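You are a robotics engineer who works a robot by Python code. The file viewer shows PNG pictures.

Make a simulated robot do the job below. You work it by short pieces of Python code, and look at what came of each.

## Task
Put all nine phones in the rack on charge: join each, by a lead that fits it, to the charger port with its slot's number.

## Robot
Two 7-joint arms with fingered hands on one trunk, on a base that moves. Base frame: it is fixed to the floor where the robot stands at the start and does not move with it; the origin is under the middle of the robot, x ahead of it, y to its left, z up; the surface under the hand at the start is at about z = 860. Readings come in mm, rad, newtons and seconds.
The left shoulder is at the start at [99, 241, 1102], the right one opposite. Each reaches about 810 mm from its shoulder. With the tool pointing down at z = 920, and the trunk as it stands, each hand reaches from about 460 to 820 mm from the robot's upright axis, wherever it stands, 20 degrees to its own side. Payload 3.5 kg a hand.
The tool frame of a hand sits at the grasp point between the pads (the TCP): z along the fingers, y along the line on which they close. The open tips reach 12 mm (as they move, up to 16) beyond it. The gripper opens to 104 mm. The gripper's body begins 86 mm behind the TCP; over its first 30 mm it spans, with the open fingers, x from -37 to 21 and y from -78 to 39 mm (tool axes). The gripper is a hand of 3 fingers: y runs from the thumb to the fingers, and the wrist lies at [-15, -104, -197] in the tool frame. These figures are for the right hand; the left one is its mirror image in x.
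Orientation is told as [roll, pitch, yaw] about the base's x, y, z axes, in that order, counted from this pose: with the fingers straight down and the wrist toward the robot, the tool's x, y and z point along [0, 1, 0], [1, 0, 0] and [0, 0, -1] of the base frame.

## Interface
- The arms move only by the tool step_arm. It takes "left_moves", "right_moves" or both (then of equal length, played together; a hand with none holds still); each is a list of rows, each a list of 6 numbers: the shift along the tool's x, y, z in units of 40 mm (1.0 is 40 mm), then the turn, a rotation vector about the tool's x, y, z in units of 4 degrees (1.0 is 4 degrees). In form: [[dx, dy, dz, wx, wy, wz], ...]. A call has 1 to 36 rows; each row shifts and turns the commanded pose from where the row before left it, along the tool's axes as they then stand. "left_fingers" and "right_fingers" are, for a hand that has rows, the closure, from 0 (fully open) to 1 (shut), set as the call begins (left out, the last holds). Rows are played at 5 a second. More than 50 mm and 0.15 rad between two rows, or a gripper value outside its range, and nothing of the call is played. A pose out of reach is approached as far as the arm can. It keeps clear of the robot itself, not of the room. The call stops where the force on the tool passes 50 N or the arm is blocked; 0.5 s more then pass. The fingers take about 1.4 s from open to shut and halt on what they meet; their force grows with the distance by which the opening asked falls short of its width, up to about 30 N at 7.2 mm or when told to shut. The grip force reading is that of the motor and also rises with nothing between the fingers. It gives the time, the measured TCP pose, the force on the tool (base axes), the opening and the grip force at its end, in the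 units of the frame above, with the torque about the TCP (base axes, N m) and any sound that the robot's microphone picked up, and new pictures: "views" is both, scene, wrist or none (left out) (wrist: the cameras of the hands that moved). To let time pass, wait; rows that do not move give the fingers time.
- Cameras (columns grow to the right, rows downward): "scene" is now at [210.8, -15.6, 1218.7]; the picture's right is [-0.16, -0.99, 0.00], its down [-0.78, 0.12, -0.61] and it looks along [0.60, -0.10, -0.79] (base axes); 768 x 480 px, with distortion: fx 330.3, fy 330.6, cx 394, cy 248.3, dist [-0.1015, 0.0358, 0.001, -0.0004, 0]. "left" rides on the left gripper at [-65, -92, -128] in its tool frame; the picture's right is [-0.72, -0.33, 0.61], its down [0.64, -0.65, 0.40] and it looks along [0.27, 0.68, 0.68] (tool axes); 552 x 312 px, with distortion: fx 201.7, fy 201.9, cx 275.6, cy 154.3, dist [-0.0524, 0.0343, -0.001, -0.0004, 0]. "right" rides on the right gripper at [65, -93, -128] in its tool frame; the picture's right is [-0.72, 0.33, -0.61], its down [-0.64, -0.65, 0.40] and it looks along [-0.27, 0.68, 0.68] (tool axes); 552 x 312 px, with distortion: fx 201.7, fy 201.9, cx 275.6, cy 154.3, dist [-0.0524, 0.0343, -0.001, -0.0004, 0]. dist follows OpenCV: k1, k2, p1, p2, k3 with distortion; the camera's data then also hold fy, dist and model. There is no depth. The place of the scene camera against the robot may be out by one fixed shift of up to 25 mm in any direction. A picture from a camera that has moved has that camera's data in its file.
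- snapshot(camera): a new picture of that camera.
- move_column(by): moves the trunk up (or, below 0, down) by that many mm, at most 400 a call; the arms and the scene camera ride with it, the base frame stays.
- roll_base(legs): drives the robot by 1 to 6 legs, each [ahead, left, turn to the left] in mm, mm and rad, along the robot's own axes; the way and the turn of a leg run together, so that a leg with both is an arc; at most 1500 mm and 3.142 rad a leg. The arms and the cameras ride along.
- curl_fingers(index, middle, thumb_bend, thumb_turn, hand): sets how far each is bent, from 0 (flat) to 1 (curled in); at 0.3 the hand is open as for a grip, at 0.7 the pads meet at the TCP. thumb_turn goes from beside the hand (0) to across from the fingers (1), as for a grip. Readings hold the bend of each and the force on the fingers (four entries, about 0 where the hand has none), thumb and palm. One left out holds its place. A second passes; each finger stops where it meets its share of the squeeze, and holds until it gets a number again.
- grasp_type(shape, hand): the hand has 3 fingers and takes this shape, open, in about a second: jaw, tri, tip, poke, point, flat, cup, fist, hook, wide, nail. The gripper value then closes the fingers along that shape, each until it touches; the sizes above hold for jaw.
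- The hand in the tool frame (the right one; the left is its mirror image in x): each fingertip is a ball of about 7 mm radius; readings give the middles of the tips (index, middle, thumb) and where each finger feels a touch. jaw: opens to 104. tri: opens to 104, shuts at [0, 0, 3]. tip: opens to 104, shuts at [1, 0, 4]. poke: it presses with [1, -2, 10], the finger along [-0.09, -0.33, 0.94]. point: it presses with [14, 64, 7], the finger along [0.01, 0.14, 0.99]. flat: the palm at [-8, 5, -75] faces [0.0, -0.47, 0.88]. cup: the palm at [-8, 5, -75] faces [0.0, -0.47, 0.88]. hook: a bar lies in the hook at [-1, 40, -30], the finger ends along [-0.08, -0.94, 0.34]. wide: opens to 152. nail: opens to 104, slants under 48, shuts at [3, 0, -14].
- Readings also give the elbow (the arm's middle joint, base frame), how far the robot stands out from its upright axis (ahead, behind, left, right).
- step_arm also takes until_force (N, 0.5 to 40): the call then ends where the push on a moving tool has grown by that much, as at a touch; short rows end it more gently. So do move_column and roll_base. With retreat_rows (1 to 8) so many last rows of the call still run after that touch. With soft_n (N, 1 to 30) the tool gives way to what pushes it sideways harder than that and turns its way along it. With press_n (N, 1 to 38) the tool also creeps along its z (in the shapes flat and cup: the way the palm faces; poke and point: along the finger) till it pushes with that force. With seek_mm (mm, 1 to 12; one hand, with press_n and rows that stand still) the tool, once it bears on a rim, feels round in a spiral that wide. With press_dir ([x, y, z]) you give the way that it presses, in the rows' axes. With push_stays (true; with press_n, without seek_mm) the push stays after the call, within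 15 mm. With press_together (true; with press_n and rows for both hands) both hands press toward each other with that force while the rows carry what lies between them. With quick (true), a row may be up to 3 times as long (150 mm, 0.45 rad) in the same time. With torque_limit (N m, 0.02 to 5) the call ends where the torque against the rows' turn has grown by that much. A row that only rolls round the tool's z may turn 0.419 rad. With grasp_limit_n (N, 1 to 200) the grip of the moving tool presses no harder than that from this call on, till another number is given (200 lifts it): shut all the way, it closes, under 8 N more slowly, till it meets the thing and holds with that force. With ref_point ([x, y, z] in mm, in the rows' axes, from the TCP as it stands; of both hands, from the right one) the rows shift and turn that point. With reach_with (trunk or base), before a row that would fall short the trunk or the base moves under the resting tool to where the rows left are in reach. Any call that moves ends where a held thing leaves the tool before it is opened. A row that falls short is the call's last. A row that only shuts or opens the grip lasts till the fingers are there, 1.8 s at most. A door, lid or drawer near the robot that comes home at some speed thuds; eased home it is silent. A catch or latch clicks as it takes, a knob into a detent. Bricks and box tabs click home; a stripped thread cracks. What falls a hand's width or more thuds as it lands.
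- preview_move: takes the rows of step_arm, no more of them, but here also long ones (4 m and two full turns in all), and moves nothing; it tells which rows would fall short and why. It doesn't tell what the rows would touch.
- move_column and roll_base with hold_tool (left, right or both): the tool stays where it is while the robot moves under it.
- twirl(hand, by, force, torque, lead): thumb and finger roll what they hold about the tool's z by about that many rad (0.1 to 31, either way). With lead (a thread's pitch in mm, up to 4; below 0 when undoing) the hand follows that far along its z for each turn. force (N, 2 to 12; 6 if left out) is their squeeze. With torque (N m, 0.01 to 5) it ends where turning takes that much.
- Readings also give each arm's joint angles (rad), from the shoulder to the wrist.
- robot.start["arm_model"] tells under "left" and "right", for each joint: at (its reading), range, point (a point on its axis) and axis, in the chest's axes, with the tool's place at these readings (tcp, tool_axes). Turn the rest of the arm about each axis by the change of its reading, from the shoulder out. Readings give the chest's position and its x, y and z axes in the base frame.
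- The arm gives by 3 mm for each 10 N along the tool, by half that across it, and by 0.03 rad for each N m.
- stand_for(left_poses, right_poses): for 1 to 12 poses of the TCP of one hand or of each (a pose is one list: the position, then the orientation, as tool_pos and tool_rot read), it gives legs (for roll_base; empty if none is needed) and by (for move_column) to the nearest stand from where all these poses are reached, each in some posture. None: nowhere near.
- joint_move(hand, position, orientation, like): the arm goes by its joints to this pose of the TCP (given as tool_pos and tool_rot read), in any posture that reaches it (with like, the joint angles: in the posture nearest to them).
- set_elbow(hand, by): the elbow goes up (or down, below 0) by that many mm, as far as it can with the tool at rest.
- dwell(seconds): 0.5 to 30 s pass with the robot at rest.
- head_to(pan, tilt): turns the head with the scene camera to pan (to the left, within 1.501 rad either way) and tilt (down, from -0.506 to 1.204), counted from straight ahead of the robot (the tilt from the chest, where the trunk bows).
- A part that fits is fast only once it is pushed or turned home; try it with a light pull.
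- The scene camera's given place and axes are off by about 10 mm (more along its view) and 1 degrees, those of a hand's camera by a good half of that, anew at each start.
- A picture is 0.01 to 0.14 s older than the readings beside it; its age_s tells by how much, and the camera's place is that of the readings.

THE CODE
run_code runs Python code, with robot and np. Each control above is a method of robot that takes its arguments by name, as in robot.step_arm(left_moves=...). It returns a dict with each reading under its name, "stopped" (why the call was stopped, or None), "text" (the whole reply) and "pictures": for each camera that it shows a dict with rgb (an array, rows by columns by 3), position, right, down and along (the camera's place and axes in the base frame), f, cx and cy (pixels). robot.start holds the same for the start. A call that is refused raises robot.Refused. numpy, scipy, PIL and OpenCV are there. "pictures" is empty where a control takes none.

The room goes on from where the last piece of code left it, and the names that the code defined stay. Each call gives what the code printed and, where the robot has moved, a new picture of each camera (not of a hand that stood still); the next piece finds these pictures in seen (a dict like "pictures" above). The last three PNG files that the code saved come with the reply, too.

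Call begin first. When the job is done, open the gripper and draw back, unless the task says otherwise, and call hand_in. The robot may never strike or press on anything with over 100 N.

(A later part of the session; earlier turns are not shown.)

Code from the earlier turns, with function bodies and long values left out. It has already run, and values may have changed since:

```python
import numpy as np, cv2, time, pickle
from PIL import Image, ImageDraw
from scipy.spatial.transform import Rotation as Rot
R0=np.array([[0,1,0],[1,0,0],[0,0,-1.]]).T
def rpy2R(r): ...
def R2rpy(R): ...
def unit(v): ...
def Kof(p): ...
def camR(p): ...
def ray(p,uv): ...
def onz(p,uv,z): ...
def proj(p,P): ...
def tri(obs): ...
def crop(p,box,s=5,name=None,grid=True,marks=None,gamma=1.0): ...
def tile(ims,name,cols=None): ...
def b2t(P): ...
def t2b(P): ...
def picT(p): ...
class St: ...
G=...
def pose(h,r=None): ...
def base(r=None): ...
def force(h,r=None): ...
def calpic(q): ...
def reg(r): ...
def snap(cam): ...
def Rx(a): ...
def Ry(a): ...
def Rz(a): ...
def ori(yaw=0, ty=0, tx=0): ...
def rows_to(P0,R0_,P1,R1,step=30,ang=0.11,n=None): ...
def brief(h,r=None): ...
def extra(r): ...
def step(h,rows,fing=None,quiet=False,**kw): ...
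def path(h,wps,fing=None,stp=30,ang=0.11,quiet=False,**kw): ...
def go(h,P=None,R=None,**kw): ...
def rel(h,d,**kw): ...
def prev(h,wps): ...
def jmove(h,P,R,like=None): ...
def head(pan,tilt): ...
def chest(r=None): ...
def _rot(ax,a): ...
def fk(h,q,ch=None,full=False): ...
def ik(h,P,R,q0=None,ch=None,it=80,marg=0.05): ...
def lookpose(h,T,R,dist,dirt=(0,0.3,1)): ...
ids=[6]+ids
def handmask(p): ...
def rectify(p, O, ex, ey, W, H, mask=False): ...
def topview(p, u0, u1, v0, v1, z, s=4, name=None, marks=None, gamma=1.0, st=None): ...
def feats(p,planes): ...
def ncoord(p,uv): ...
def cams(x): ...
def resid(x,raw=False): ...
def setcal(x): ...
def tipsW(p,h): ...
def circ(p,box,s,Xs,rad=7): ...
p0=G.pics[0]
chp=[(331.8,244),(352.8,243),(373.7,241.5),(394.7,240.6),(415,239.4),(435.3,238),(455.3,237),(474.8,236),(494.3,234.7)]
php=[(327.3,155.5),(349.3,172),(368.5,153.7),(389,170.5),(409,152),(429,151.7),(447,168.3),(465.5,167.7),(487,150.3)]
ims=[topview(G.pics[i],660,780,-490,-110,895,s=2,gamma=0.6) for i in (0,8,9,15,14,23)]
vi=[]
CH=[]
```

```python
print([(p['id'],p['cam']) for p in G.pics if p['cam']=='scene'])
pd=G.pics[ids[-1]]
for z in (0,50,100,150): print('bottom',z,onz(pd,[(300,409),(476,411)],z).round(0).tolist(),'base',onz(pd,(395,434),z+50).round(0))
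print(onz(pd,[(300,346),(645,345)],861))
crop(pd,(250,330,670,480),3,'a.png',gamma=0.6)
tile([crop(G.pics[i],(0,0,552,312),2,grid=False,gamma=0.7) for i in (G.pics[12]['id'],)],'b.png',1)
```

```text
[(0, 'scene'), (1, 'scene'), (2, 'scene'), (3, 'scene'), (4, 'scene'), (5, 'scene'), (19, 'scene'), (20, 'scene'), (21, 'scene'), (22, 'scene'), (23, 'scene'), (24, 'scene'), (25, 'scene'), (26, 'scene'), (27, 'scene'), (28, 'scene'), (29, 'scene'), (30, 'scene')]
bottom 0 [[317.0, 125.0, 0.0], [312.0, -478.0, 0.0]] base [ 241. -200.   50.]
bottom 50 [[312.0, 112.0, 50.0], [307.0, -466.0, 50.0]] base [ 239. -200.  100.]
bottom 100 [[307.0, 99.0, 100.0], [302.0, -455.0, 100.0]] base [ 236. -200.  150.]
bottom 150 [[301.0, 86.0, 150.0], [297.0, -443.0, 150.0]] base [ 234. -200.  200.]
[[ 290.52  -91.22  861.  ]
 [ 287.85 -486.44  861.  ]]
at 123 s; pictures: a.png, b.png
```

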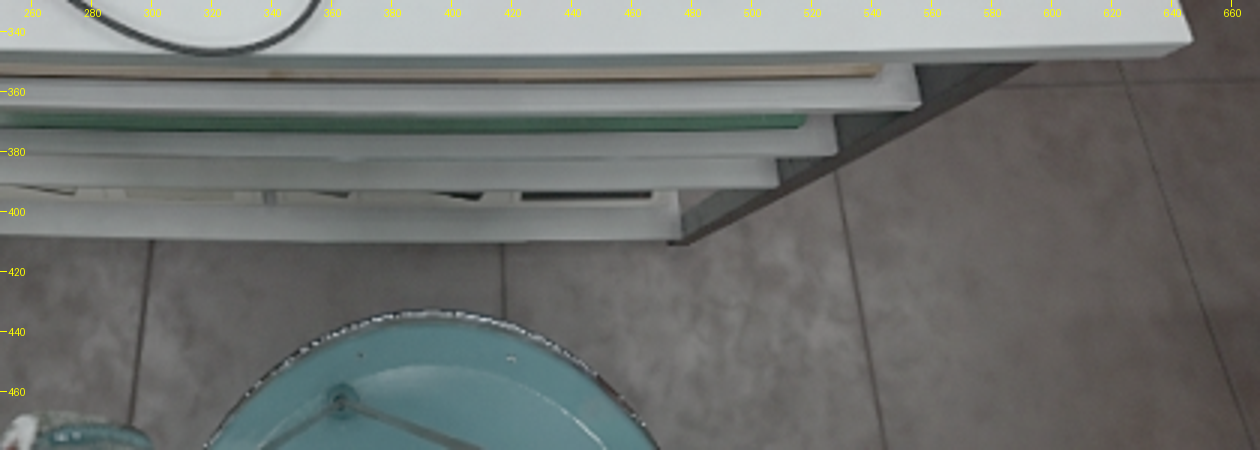

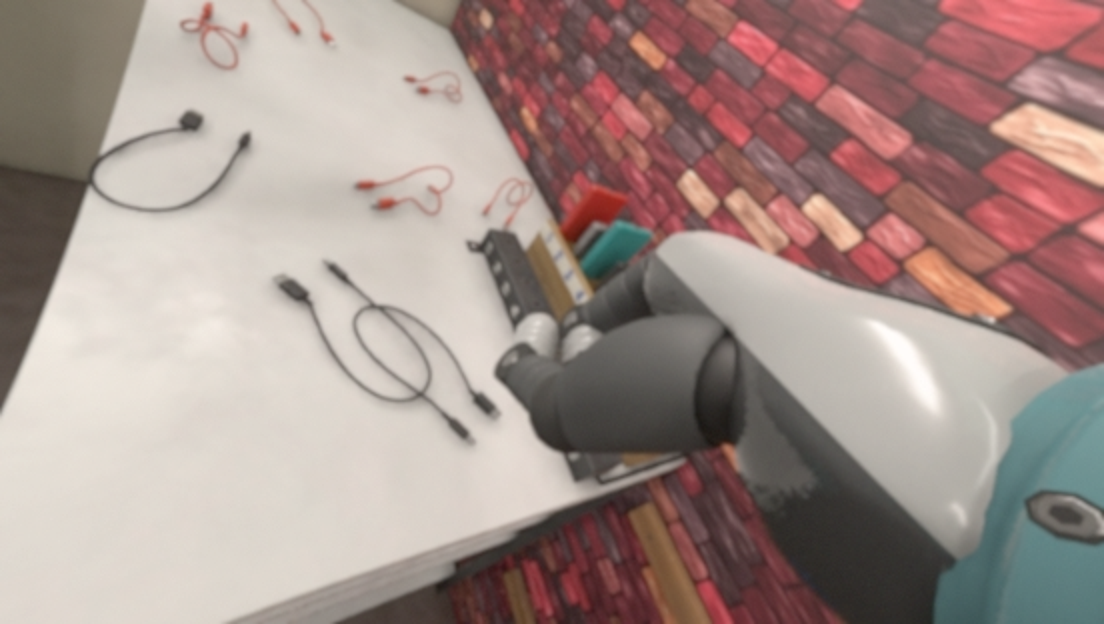

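```python
def rollto(u,v,a,quiet=False):
    b=base(); d=Rz(-np.degrees(b[2]))[:2,:2]@(np.array([u,v])-b[:2]); legs=[]
    if np.linalg.norm(d)>3: legs.append([float(d[0]),float(d[1]),0.])
    if abs(a-b[2])>0.01: legs.append([0.,0.,float(a-b[2])])
    if legs:
        r=reg(robot.roll_base(legs=legs))
        if not quiet or r['stopped']: print('base',base(),r['stopped'])
go('left',(400,80,1120),ori(-20),quiet=True)
go('right',(450,-450,1130),ori(20),quiet=True)
rollto(30,-330,0.6)
print(chest()[0],pose('right')[0],pose('left')[0])
for P,R in [((790,-120,1075),ori(90,0,0)),((790,-220,1075),ori(90,0,0)),((790,-320,1075),ori(90,0,0))]:
    q,e=ik('right',np.array(P),R); print(q,round(e,1))
```

```text
base [  31.4  -321.38    0.6 ] None
[  96.29 -280.86 1106.8 ] [ 543.27 -281.39 1132.3 ] [ 204.26  129.33 1119.3 ]
[ 1.69  0.61 -0.83  1.19  1.38 -1.63 -0.48] 155.6
[ 2.08  0.35 -0.75  0.08  1.26 -1.66 -1.17] 26.5
[ 2.05  0.57 -0.81  0.2   1.36 -1.78 -1.23] 1.1
at 129 s; pictures: scene, right, left
```

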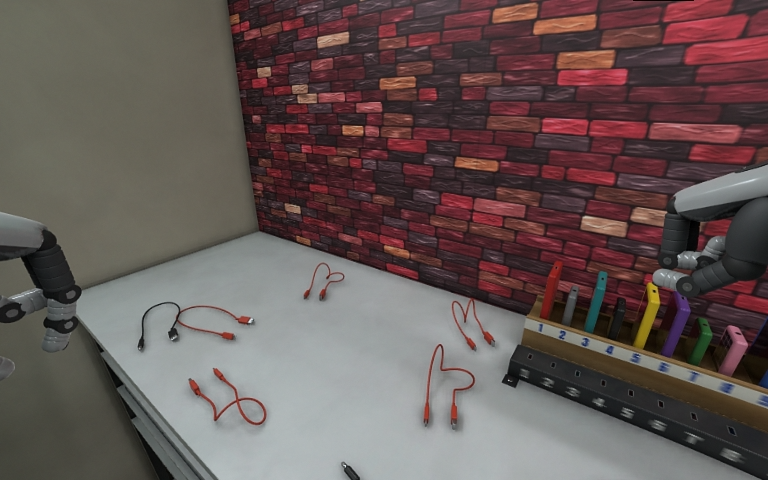

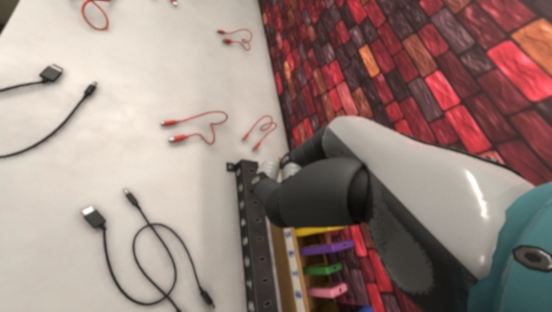

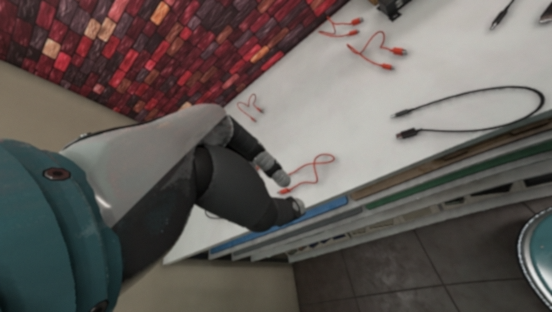

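```python
def toolview(p,h,plane='yz',c=0,box=(-150,80,-250,30),s=3,gamma=1.0,st=20):
    P,R=p['tools'][h]; a0,a1,z0,z1=box
    ea={'yz':R[:,1],'xz':R[:,0]}[plane]; en={'yz':R[:,0],'xz':R[:,1]}[plane]
    a=rectify(p,P+en*c+ea*a0+R[:,2]*z0,ea/s,R[:,2]/s,int((a1-a0)*s),int((z1-z0)*s))
    if gamma!=1: a=(255*(a/255.)**gamma).astype(np.uint8)
    im=Image.fromarray(a); d=ImageDraw.Draw(im)
    for v in range(int(a0//st+1)*st,int(a1),st):
        X=(v-a0)*s; d.text((X-8,0),str(v),fill=(0,255,255))
        for z in range(int(z0//st+1)*st,int(z1),st): Y=(z-z0)*s; d.point([(X,Y),(X+1,Y),(X-1,Y),(X,Y+1),(X,Y-1)],fill=(0,255,255))
    for z in range(int(z0//st+1)*st,int(z1),st): d.text((0,(z-z0)*s-5),str(z),fill=(0,255,255))
    return im
tile([toolview(G.pics[4],'right','yz',3,(-170,70,-260,30),3,0.7),toolview(G.pics[5],'right','yz',3,(-70,70,-120,25),6,0.7,10)],'a.png')
```

```text
at 129 s; pictures: a.png
```

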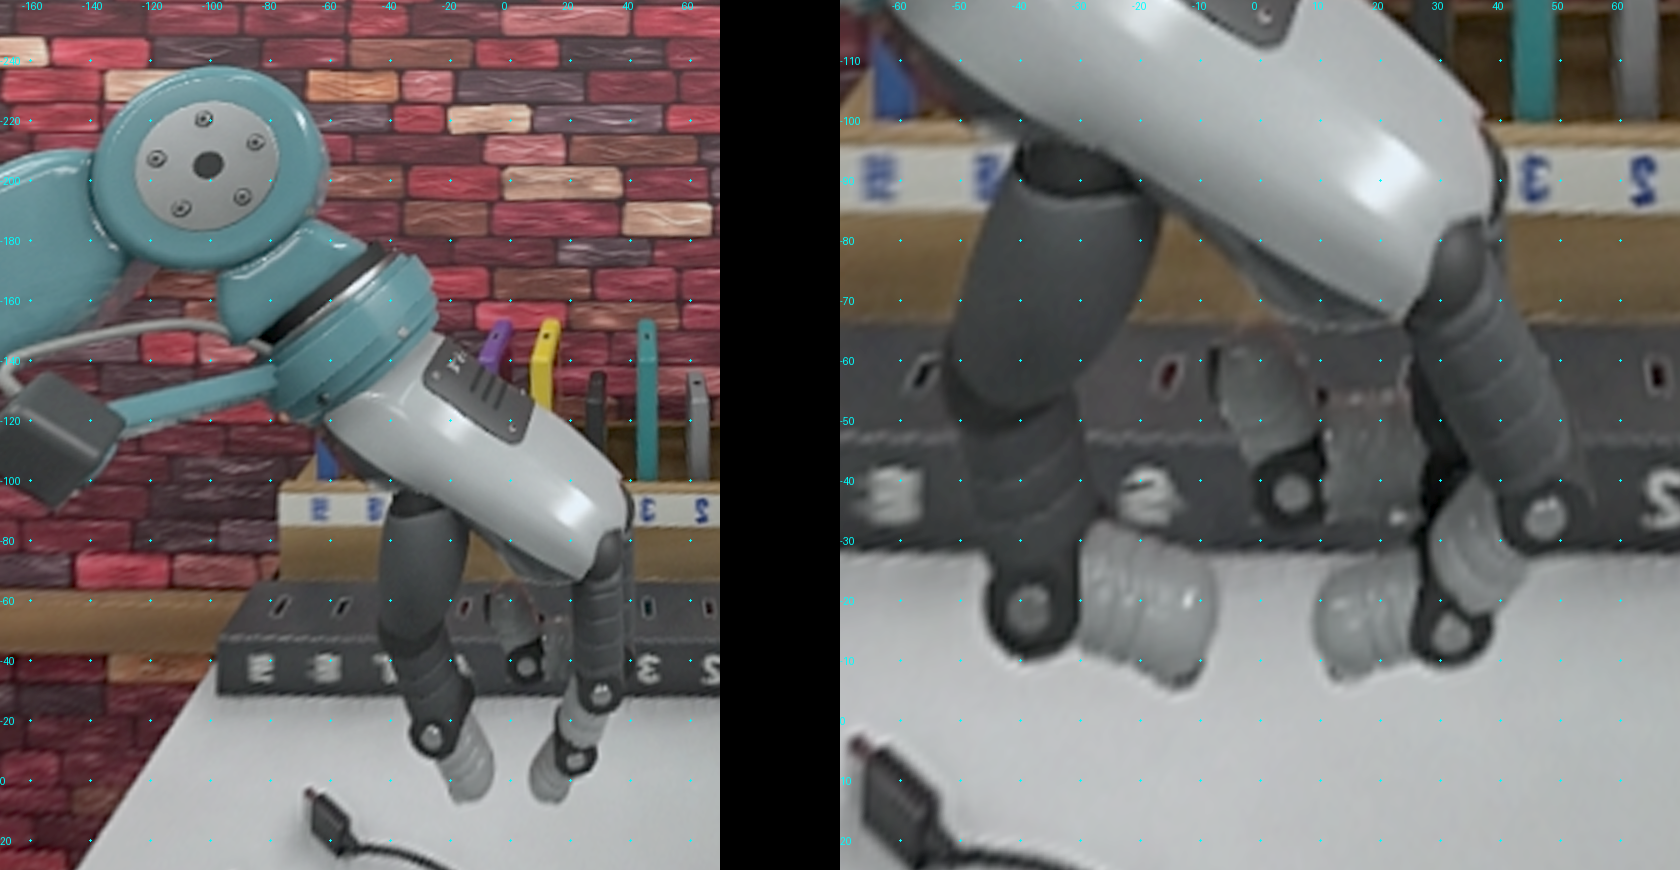

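```python
lib4=r'''
ZT=862.
def _seg(a,b,r0,r1,n):
    return [list(np.array(a,float)*(1-t)+np.array(b,float)*t)+[r0*(1-t)+r1*t] for t in np.linspace(0,1,n)]
def handsph(h,shape='tip',w=15):
    S=[]; o=(w-15)/2
    for x in (-17,9): S+=_seg((x,24,-86),(x-3,-42,-130),15,17,6)
    S+=[[-15,-55,-150,38],[-15,-78,-175,30],[-15,-101,-200,44],[68,-100,-135,23]]+_seg((0,-68,-145),(55,-92,-135),7,7,4)
    nb=len(S)
    if shape=='tip':
        S+=_seg((8,32,-76),(4,31+o*.6,-29),8,7.5,6)+_seg((4,31+o*.6,-29),(2.5,22+o*.8,-7),7.5,7,3)
        S+=_seg((0,-29,-90),(0,-30-o*.5,-50),14,13,4)+_seg((0,-30-o*.5,-50),(0,-26-o*.8,-14),11,8,4)
    elif shape=='nail':
        S+=_seg((8,32,-76),(6,48+o*.6,-34),8,7.5,6)+_seg((6,48+o*.6,-34),(4,32+o*.8,-15),7.5,7,4)
        S+=_seg((0,-29,-90),(0,-39-o*.5,-58),14,13,4)+_seg((0,-39-o*.5,-58),(3,-38-o*.8,-19),11,8,4)
    elif shape=='fist':
        S+=_seg((8,32,-76),(8,25,-30),8,8,5)+_seg((8,25,-30),(7,-4,-40),8,8,4)+_seg((0,-29,-90),(18,-10,-30),14,10,6)+_seg((18,-10,-25),(22,21,-19.5),9,8,3)
    S+=_seg((-14,32,-76),(-12,33,-38),8,8,4)+_seg((-12,33,-38),(-10,6,-38),8,7,4)+[[-9,-4,-47,7]]
    S=np.array(S,float)
    if h=='left': S[:,0]*=-1
    return S
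BOX={'table':[289,900,-487,800,0,ZT],'wall':[882,1000,-3000,3000,0,3000],'charger':[677,725,-476,-116,800,897],'rack':[764,875,-472,-120,800,942],
     'phones':[772,858,-458,-134,800,1028],'pegs':[760,900,-1500,-530,1030,1110],'rail':[862,900,-1500,-465,1030,1110]}
def clearance(S,skip=(),boxes=None):
    best=(1e9,None)
    for n,b in (boxes or BOX).items():
        if n in skip: continue
        lo=np.array(b[0::2],float); hi=np.array(b[1::2],float)
        d=np.maximum(lo-S[:,:3],S[:,:3]-hi); d=np.linalg.norm(np.maximum(d,0),axis=1)+np.minimum(d.max(1),0)-S[:,3]
        k=d.argmin()
        if d[k]<best[0]: best=(round(float(d[k]),1),n,int(k))
    return best
def worldsph(h,P,R,shape='tip',w=15):
    S=handsph(h,shape,w); return np.c_[P+S[:,:3]@R.T,S[:,3]]
def armsph(h,q,ch=None):
    p,Rt,pts,axs=fk(h,q,ch,True)
    return np.array(_seg(pts[1],pts[3],60,50,7)+_seg(pts[3],pts[5],50,42,7))
_t=[G.pics[i] for i in (7,13)]
CAMT={}
for p in _t:
    P,R=p['tools'][p['cam']]; CAMT[p['cam']]=(R.T@(p['position']-P),R.T@camR(p),p)
def fakecam(h,P,R):
    c,M,p=CAMT[h]; q=dict(p); q['position']=P+R@c; q['right'],q['down'],q['along']=(R@M).T; return q
def visible(h,P,R,X,m=25):
    q=fakecam(h,P,R); d=(X-q['position'])@camR(q)
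    if d[2]<0.5*np.linalg.norm(d): return False
    u,v=proj(q,X); u=u if h=='right' else 551-u
    return m<u<552-m and m<v<312-m and (u<230 or v<95 or (v>250 and u<330))
def planview(h,X,d,dists,shape='fist',n=1500,clr=14,seed=0,top=3,qw=1.0):
    # camera at X+d*dist
    rng=np.random.default_rng(seed); d=unit(d); X=np.array(X,float); c=CAMT[h][0]; q0=np.array(G.r[h+'_joint angles']); out=[]; ch=chest()
    for k in range(n):
        R=ori(rng.uniform(-150,180),rng.uniform(-60,60),rng.uniform(-70,70))
        if not visible(h,X+d*100-R@c,R,X): continue
        for ds in dists:
            P=X+d*ds-R@c
            if clearance(worldsph(h,P,R,shape))[0]>clr:
                cs=abs((R@CAMT[h][1])[:,2]@d); out.append((ds*cs**1.5,ds,P,R)); break
    out.sort(key=lambda t:t[0]); res=[]
    for s,ds,P,R in out[:150]:
        q,e=ik(h,P,R,q0,ch,it=40,marg=0.12)
        if e<2 and q[3]>0.3 and clearance(armsph(h,q,ch))[0]>20: res.append((s+qw*8*np.abs(q-q0).max(),ds,P,R,q))
        if len(res)>12: break
    res.sort(key=lambda t:t[0]); return res[:top]
def slerp(R0_,R1,t): return R0_@Rot.from_rotvec(t*Rot.from_matrix(R0_.T@R1).as_rotvec()).as_matrix()
def checkpath(h,wps,shape='tip',w=15,q0=None,ch=None,start=None,skip=()):
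    P0,Ra=start or pose(h); q=np.array(G.r[h+'_joint angles'] if q0 is None else q0); ch=ch or chest(); worst=(1e9,None); wa=(1e9,None); em=0; jm=0
    for P,R in wps:
        P=P0 if P is None else np.array(P,float); R=Ra if R is None else R
        n=len(rows_to(P0,Ra,P,R,25,0.15))
        for t in np.arange(1,n+1)/n:
            Pi=P0+(P-P0)*t; Ri=slerp(Ra,R,t); q2,e=ik(h,Pi,Ri,q,ch,it=25,marg=0.02); jm=max(jm,np.abs(q2-q).max()); q=q2; em=max(em,e)
            worst=min(worst,clearance(worldsph(h,Pi,Ri,shape,w),skip),key=lambda a:a[0]); wa=min(wa,clearance(armsph(h,q,ch)),key=lambda a:a[0])
        P0,Ra=P,R
    return dict(hand=worst,arm=wa,err=round(em,1),jump=round(jm,2),q=q)
def angs(R):
    a=Rot.from_matrix(R0.T@R).as_euler('ZYX',degrees=True); return np.array([-a[0],a[1],a[2]])
'''
open('lib4.py','w').write(lib4); exec(lib4)
print(angs(ori(30,20,10)))
t=time.time()
res=planview('right',(701,-257.6,896),(0,0,1),range(70,200,10))
for s,ds,P,R,q in res: print(round(s),ds,P,angs(R),q)
print(time.time()-t)
res2=planview('right',(815,-200,1000),(0,0,1),range(70,200,10))
for s,ds,P,R,q in res2: print(round(s),ds,P,angs(R),q)
print(G.r['right_joint angles'])
```

```text
[30. 20. 10.]
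64 100 [ 617.29 -354.38  880.45] [-71.91 -19.43   7.88] [ 2.14  0.81 -2.15  1.59  1.77 -1.85  2.44]
65 100 [ 586.88 -337.07  894.09] [-53.6  -31.62  33.64] [ 2.05  0.88 -2.01  1.47  1.97 -1.87  2.06]
70 100 [ 563.33 -231.14  895.64] [-100.73  -32.28   32.43] [ 2.06  0.83 -2.01  1.51  2.31 -1.54  2.88]
1.9776732921600342
60 70 [ 696.56 -174.36  947.36] [-104.94  -22.49   30.23] [ 2.01  0.22 -2.45  0.32  2.64 -1.89  2.43]
64 70 [ 696.54 -167.04  949.14] [-86.82 -21.17  46.61] [ 1.83  0.49 -1.41  0.67  1.83 -1.86  2.4 ]
65 70 [ 718.37 -207.58  927.42] [-110.74   -8.77   17.31] [ 1.99  0.17 -2.45  0.32  2.36 -1.89  2.54]
[1.775, 0.96, -0.644, 2.068, 1.553, -1.897, 0.67]
at 129 s; pictures: none, as the robot has not moved
```

```python
s,ds,P,R,q=res[0]
wps=[((560,-354,1020),ori(0)),((590,-354,980),R),(P,R)]
print(checkpath('right',wps,'fist'))
path('right',wps); step('right',[[0]*6]*2,quiet=True)
pa=snap('right'); print(pa['id'],pa['position'])
topview(pa,670,730,-330,-190,896,s=10,name='a.png',gamma=0.55)
```

```text
{'hand': (18.6, 'table', 37), 'arm': (95.3, 'phones', 13), 'err': np.float64(0.3), 'jump': np.float64(0.33), 'q': array([ 2.21,  0.77, -2.27,  1.59,  1.83, -1.79,  2.42])}
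t134 r P[ 618.1 -352.   879.8] F[ 0.4 -0.8  0.7] w95.8 g0.1 | right joints allow a turn about the tool's z of: [1.047, -4.189] err 2.6 mm 0.2 deg
37 [ 701.92 -256.92  993.59]
at 135 s; pictures: scene, right, a.png
```

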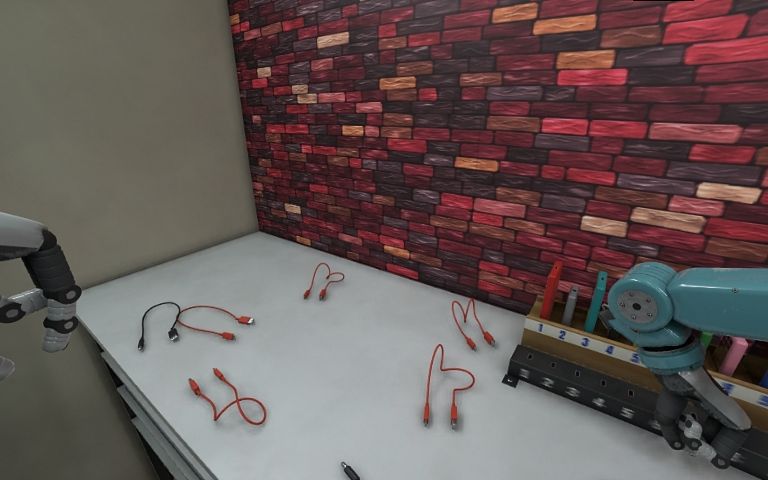

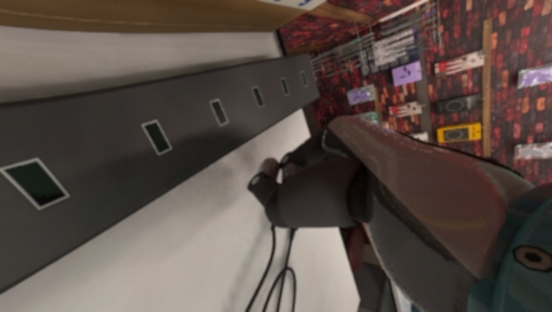

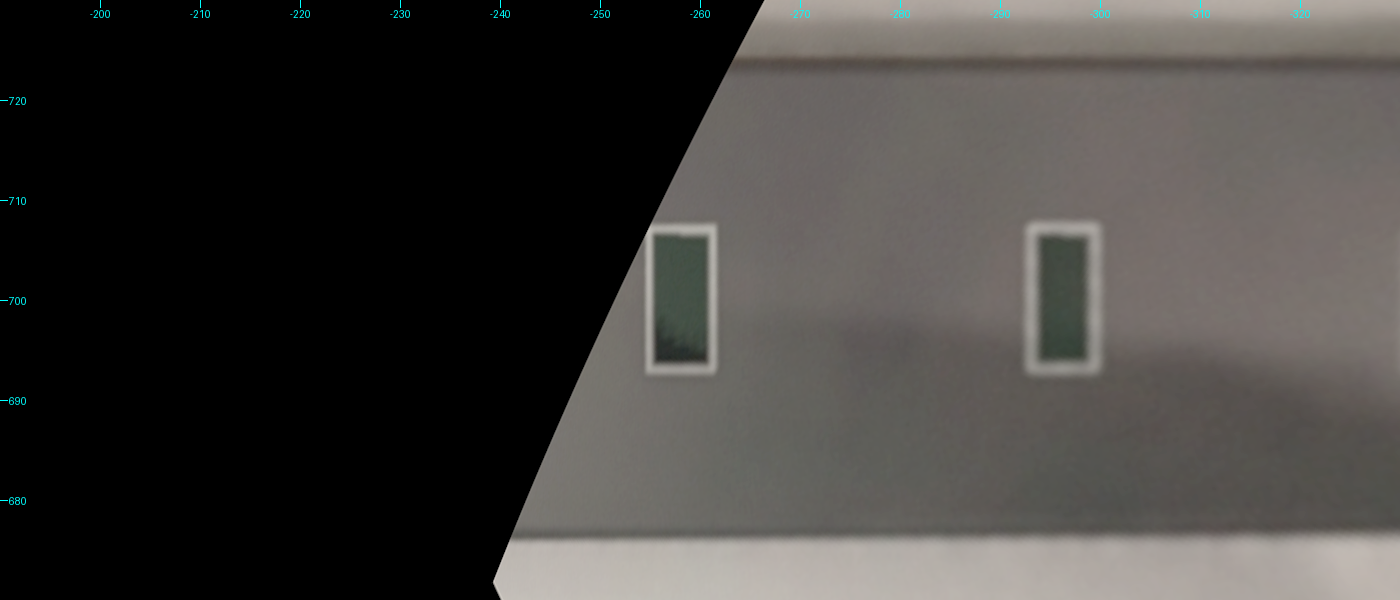

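```python
def settle(h,n=2): step(h,[[0]*6]*n,quiet=True)
cv=[pa['id']]
for d in [(-10,130,10),(0,-220,0)]:
    print(checkpath('right',[(pose('right')[0]+d,None)],'fist'))
    rel('right',d,quiet=True); settle('right'); cv.append(snap('right')['id'])
rel('right',(-30,0,120),quiet=True)
res2=planview('right',(815,-330,1020),(-0.1,0,1),range(80,200,10),clr=20)
for s,ds,P,R,q in res2: print(round(s),ds,P,angs(R),q)
tile([topview(G.pics[i],670,730,-480,-110,896,s=4,gamma=0.55) for i in cv],'a.png',1)
```

```text
{'hand': (19.7, 'table', 37), 'arm': (96.6, 'phones', 13), 'err': np.float64(0.0), 'jump': np.float64(0.09), 'q': array([ 2.05,  0.38, -2.11,  1.18,  1.93, -1.87,  2.44])}
{'hand': (28.5, 'charger', 37), 'arm': (107.9, 'phones', 13), 'err': np.float64(0.0), 'jump': np.float64(0.11), 'q': array([ 2.32,  1.08, -2.28,  1.8 ,  1.67, -1.88,  2.37])}
48 80 [ 680.33 -335.44  982.81] [-96.39 -24.74  25.28] [ 2.31  0.69 -2.39  0.98  2.32 -1.89  2.33]
52 80 [ 688.6  -304.36  976.97] [-104.94  -22.49   30.23] [ 2.31  0.72 -2.35  1.03  2.38 -1.76  2.54]
54 80 [ 698.52 -326.63  965.67] [-108.78  -15.25   20.83] [ 2.31  0.67 -2.4   1.05  2.26 -1.77  2.61]
at 141 s; pictures: scene, right, a.png
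```

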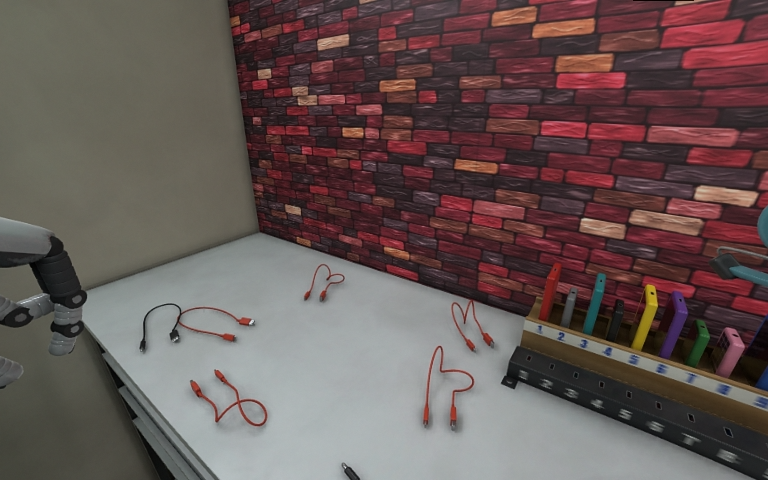

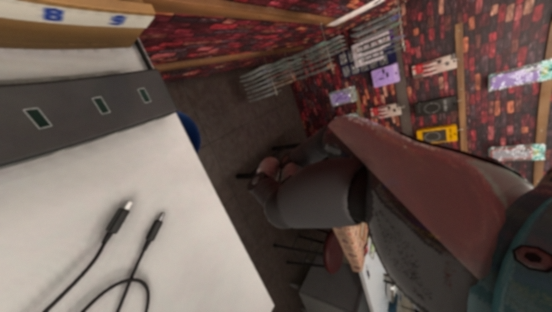

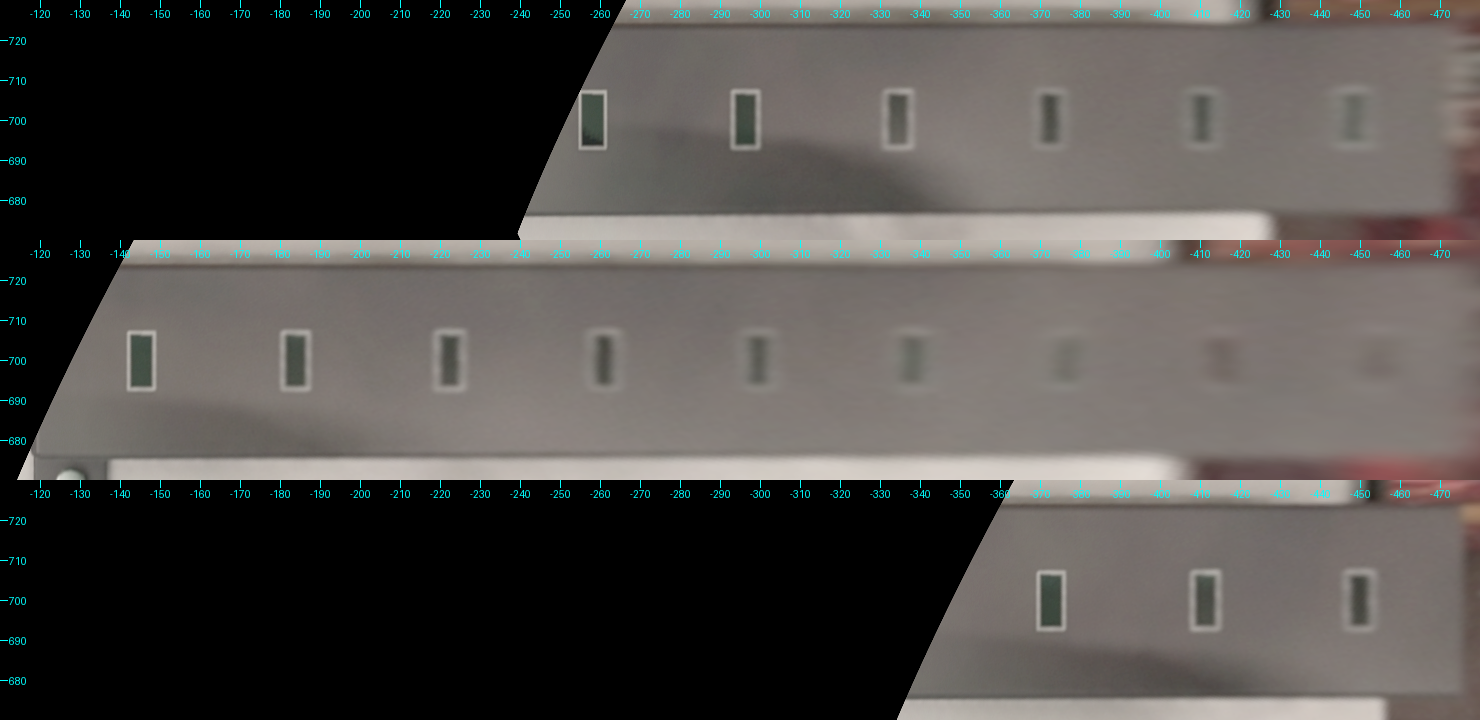

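```python
s,ds,P,R,q=res2[0]; P=P+np.array([0,0,10])
pv=[]
wps=[((620,-420,1000),R),(P+(0,-70,0),R)]
print(checkpath('right',wps,'fist'))
path('right',wps); settle('right'); pv.append(snap('right')['id'])
for dv in (0,70,140,190):
    c=checkpath('right',[(P+(0,dv,0),R)],'fist'); print(c)
    if c['err']>3: break
    go('right',P+(0,dv,0),R,quiet=True); settle('right'); pv.append(snap('right')['id'])
print(pv,[G.pics[i]['position'] for i in pv])
tile([topview(G.pics[i],770,860,-470,-120,1020,s=4,gamma=0.7) for i in pv],'a.png',1)
```

```text
{'hand': (45.1, 'wall', 15), 'arm': (79.5, 'wall', 13), 'err': np.float64(0.1), 'jump': np.float64(0.15), 'q': array([ 2.43,  0.86, -2.45,  1.08,  2.23, -1.92,  2.27])}
t144 r P[ 679.8 -406.2  993.4] F[-0.2 -0.3  0. ] w95.8 g0.0 | right joints allow a turn about the tool's z of: [0.175, -4.014] err 1.1 mm 0.1 deg
{'hand': (45.1, 'wall', 15), 'arm': (79.4, 'wall', 13), 'err': np.float64(0.0), 'jump': np.float64(0.06), 'q': array([ 2.31,  0.72, -2.28,  0.98,  2.25, -1.96,  2.37])}
{'hand': (44.9, 'wall', 15), 'arm': (79.2, 'wall', 13), 'err': np.float64(0.2), 'jump': np.float64(0.09), 'q': array([ 2.2 ,  0.51, -2.23,  0.75,  2.31, -1.99,  2.39])}
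{'hand': (43.2, 'wall', 15), 'arm': (77.8, 'wall', 13), 'err': np.float64(14.1), 'jump': np.float64(0.2), 'q': array([ 2.15,  0.23, -2.55,  0.46,  2.65, -1.99,  2.3 ])}
[40, 41, 42] [array([ 806.73, -401.49, 1110.12]), array([ 809.18, -329.08, 1111.45]), array([ 808.18, -259.58, 1104.84])]
at 147 s; pictures: scene, right, a.png
```

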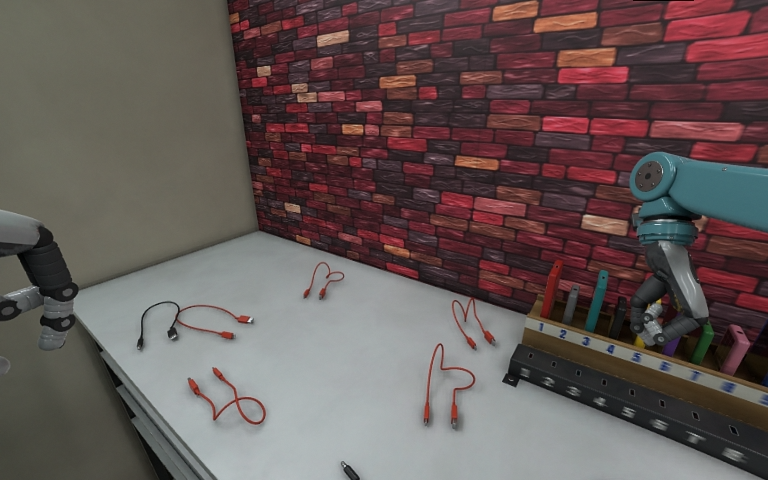

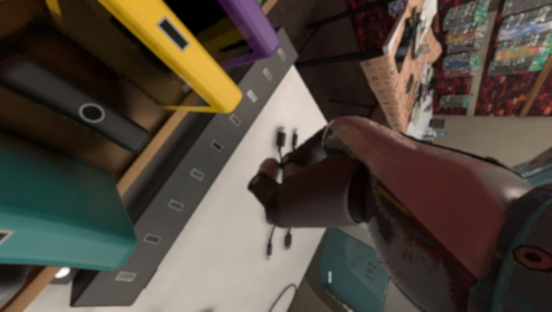

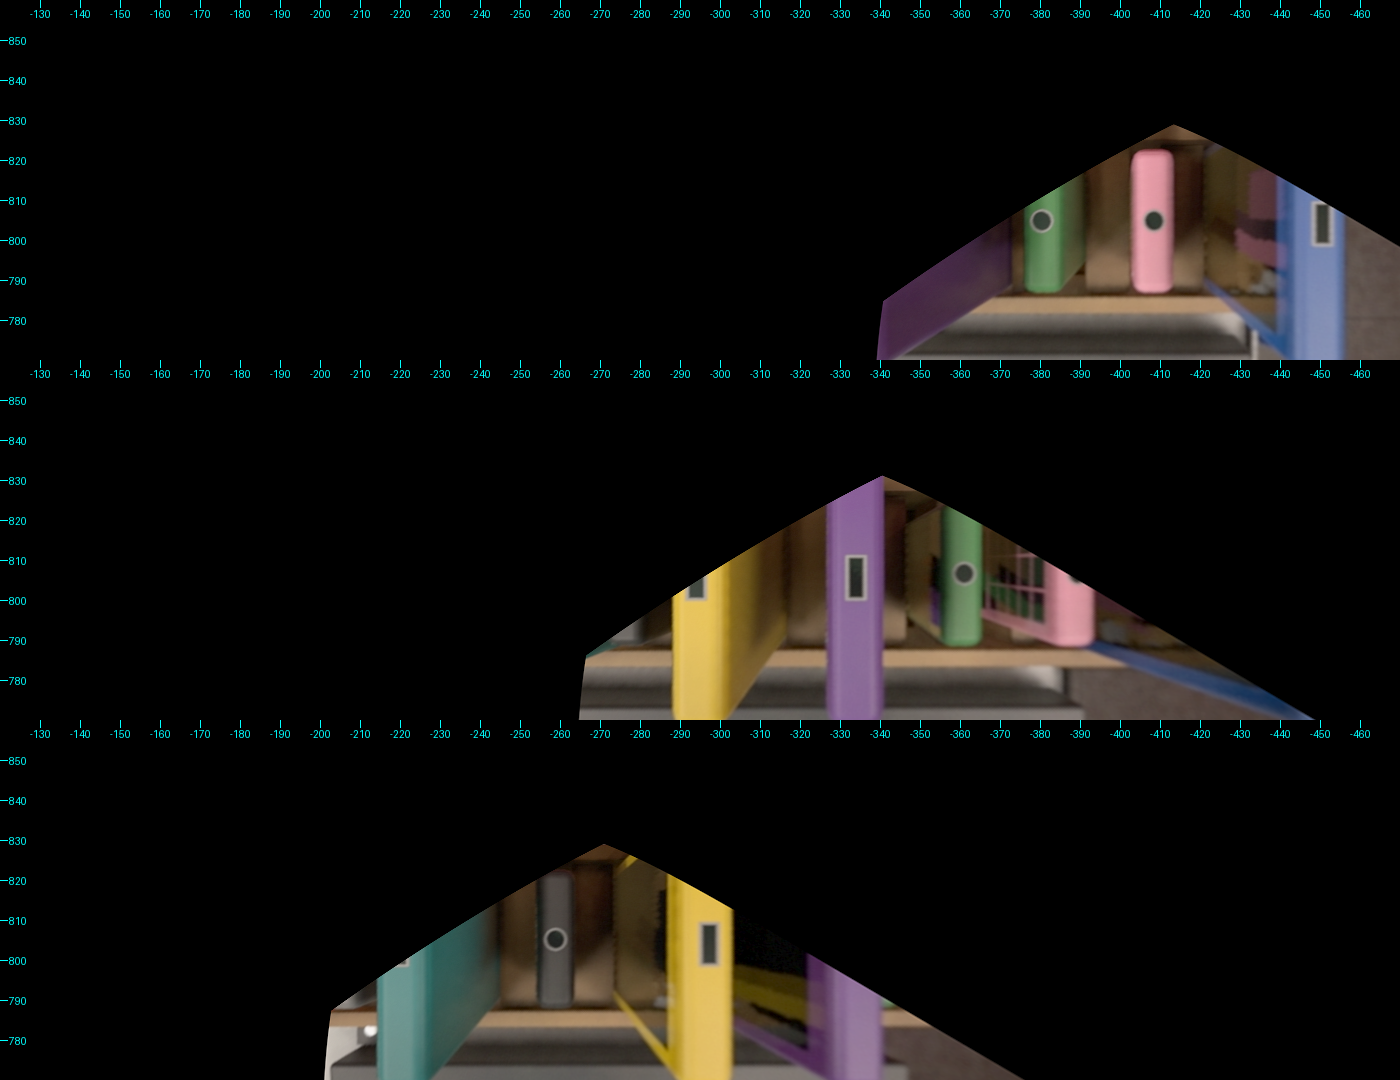

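```python
BOX['phones']=[764,846,-458,-134,800,1026]; BOX['rack']=[758,860,-472,-120,800,942]
go('right',P+(0,40,0),R,quiet=True)
rollto(30,-220,0.6)
for dv in (150,185,120):
    c=checkpath('right',[(P+(0,dv,0),R)],'fist'); print(c)
    if c['err']>3: continue
    go('right',P+(0,dv,0),R,quiet=True); settle('right'); pv.append(snap('right')['id'])
print(pv,[G.pics[i]['position'] for i in pv])
tile([topview(G.pics[i],770,840,-300,-120,1020,s=6,gamma=0.7) for i in pv[3:]],'a.png',1)
```

```text
base [  27.23 -226.41    0.6 ] None
{'hand': (41.4, 'phones', 32), 'arm': (79.4, 'wall', 13), 'err': np.float64(0.0), 'jump': np.float64(0.05), 'q': array([ 2.21,  0.58, -2.21,  0.83,  2.28, -1.97,  2.39])}
{'hand': (41.4, 'phones', 32), 'arm': (79.6, 'wall', 13), 'err': np.float64(0.3), 'jump': np.float64(0.09), 'q': array([ 2.17,  0.45, -2.26,  0.67,  2.35, -1.99,  2.37])}
{'hand': (41.4, 'phones', 32), 'arm': (79.3, 'wall', 13), 'err': np.float64(0.0), 'jump': np.float64(0.1), 'q': array([ 2.25,  0.67, -2.22,  0.93,  2.24, -1.97,  2.39])}
[40, 41, 42, 44, 45, 46] [array([ 806.73, -401.49, 1110.12]), array([ 809.18, -329.08, 1111.45]), array([ 808.18, -259.58, 1104.84]), array([ 804.64, -179.6 , 1111.37]), array([ 806.03, -145.6 , 1107.84]), array([ 806.03, -209.32, 1110.93])]
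at 154 s; pictures: scene, right, left, a.png
```

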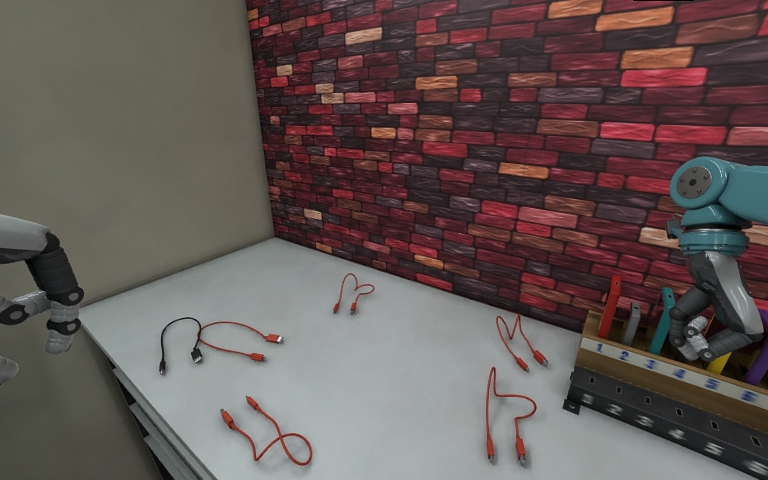

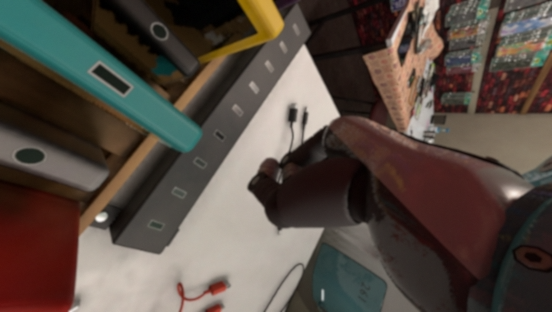

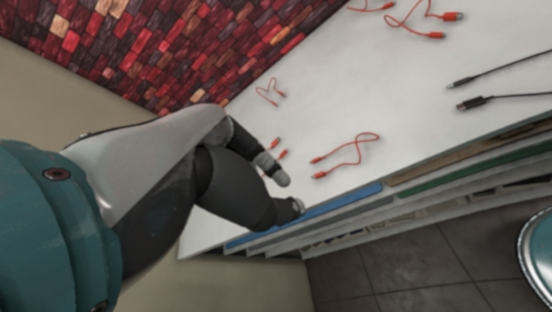

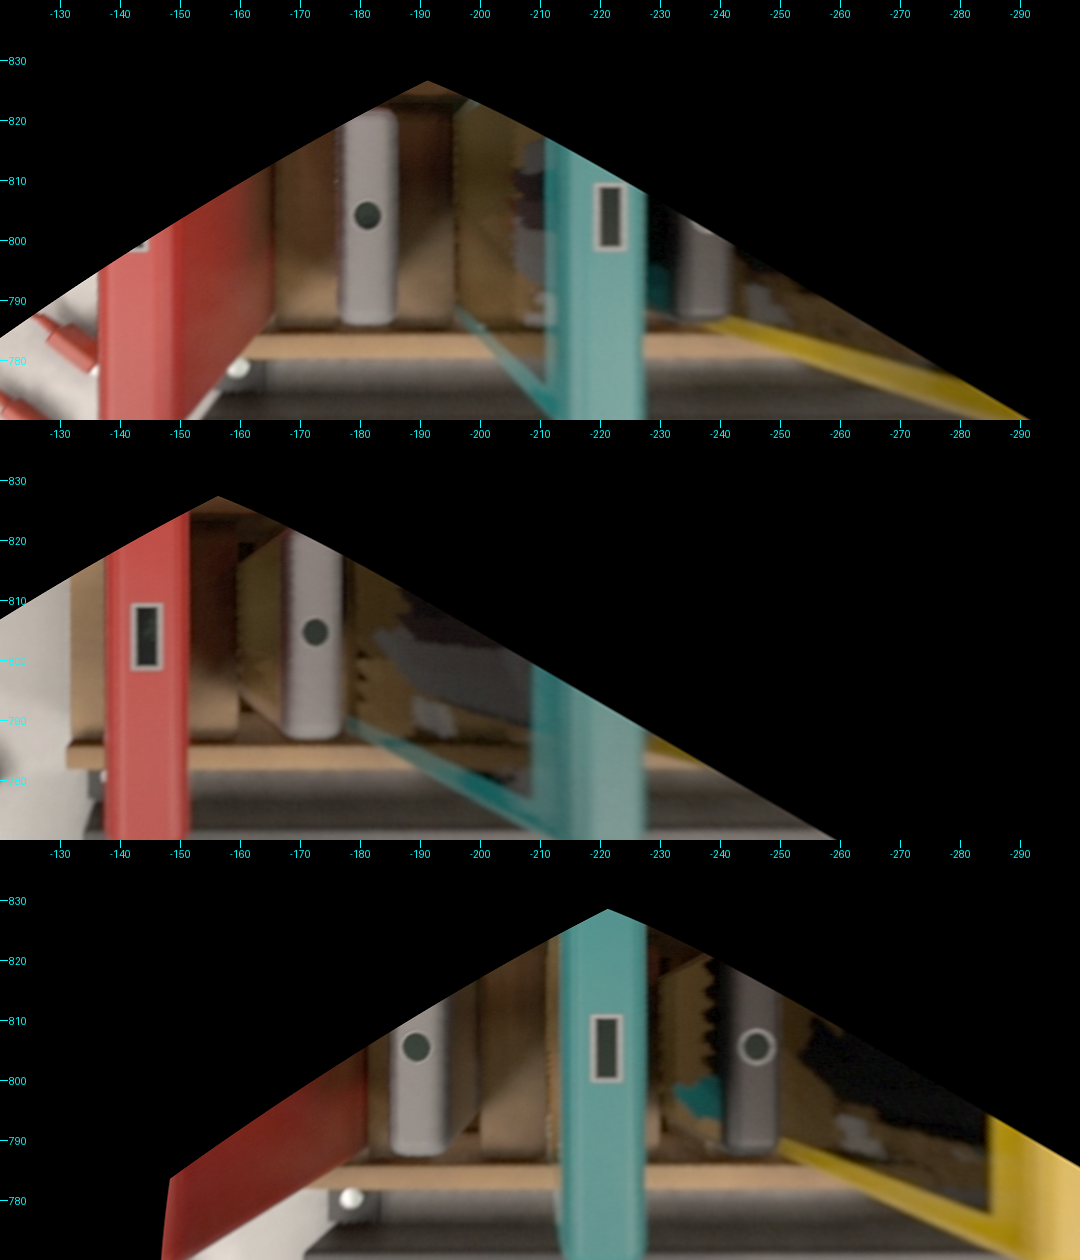

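```python
ob={7:[(40,805,-380.5),(41,806.8,-361)],8:[(40,805,-408.5)],9:[(40,804.3,-450.6)],5:[(41,805.7,-294),(42,804,-297.3)],6:[(41,805.8,-334)],4:[(42,805.3,-258.8),(46,805.6,-246.1)],
    2:[(44,804.2,-181.2),(45,804.8,-172.6),(46,805.6,-189.4)],3:[(44,803.9,-221.7),(46,805.4,-221)],1:[(45,804,-144.5)]}
for k in range(1,10):
    o=[(G.pics[i],proj(G.pics[i],np.array([u,v,1020.]))) for i,u,v in ob[k]]
    print(k,tri(o+[(G.pics[0],php[k-1])])[0], tri(o)[0] if len(o)>1 else '')
wps=[((600,-220,1020),R),((520,-200,1040),ori(20))]
print(checkpath('right',wps,'fist')); path('right',wps)
ps=head(-0.35,0.85); ps=snap('scene')
topview(ps,280,880,-490,560,864,s=1.5,name='a.png')
```

```text
1 [ 804.05 -144.03 1024.34] 
2 [ 804.63 -181.94  989.19] [ 804.62 -182.18  988.17]
3 [ 804.68 -219.9  1024.13] [ 804.67 -220.73 1022.11]
4 [ 804.84 -258.17  988.93] [ 804.86 -258.48  989.52]
5 [ 805.06 -295.45 1024.31] [ 805.03 -295.51 1024.01]
6 [ 805.94 -333.76 1023.45] 
7 [ 805.32 -372.29  988.33] [ 805.14 -372.7   986.46]
8 [ 804.7  -409.94  988.99] 
9 [ 804.5  -447.81 1024.18] 
{'hand': (63.8, 'phones', 33), 'arm': (100.8, 'wall', 13), 'err': np.float64(0.0), 'jump': np.float64(0.15), 'q': array([ 2.66,  1.12, -1.92,  2.44,  1.49, -1.55,  1.51])}
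t159 r P[ 522.1 -198.7 1039.8] F[-0.2 -0.9 -0.2] w95.8 g0.0 | right joints allow a turn about the tool's z of: [1.92, -4.189] err 2.4 mm 0.6 deg
at 161 s; pictures: scene, right, a.png
```

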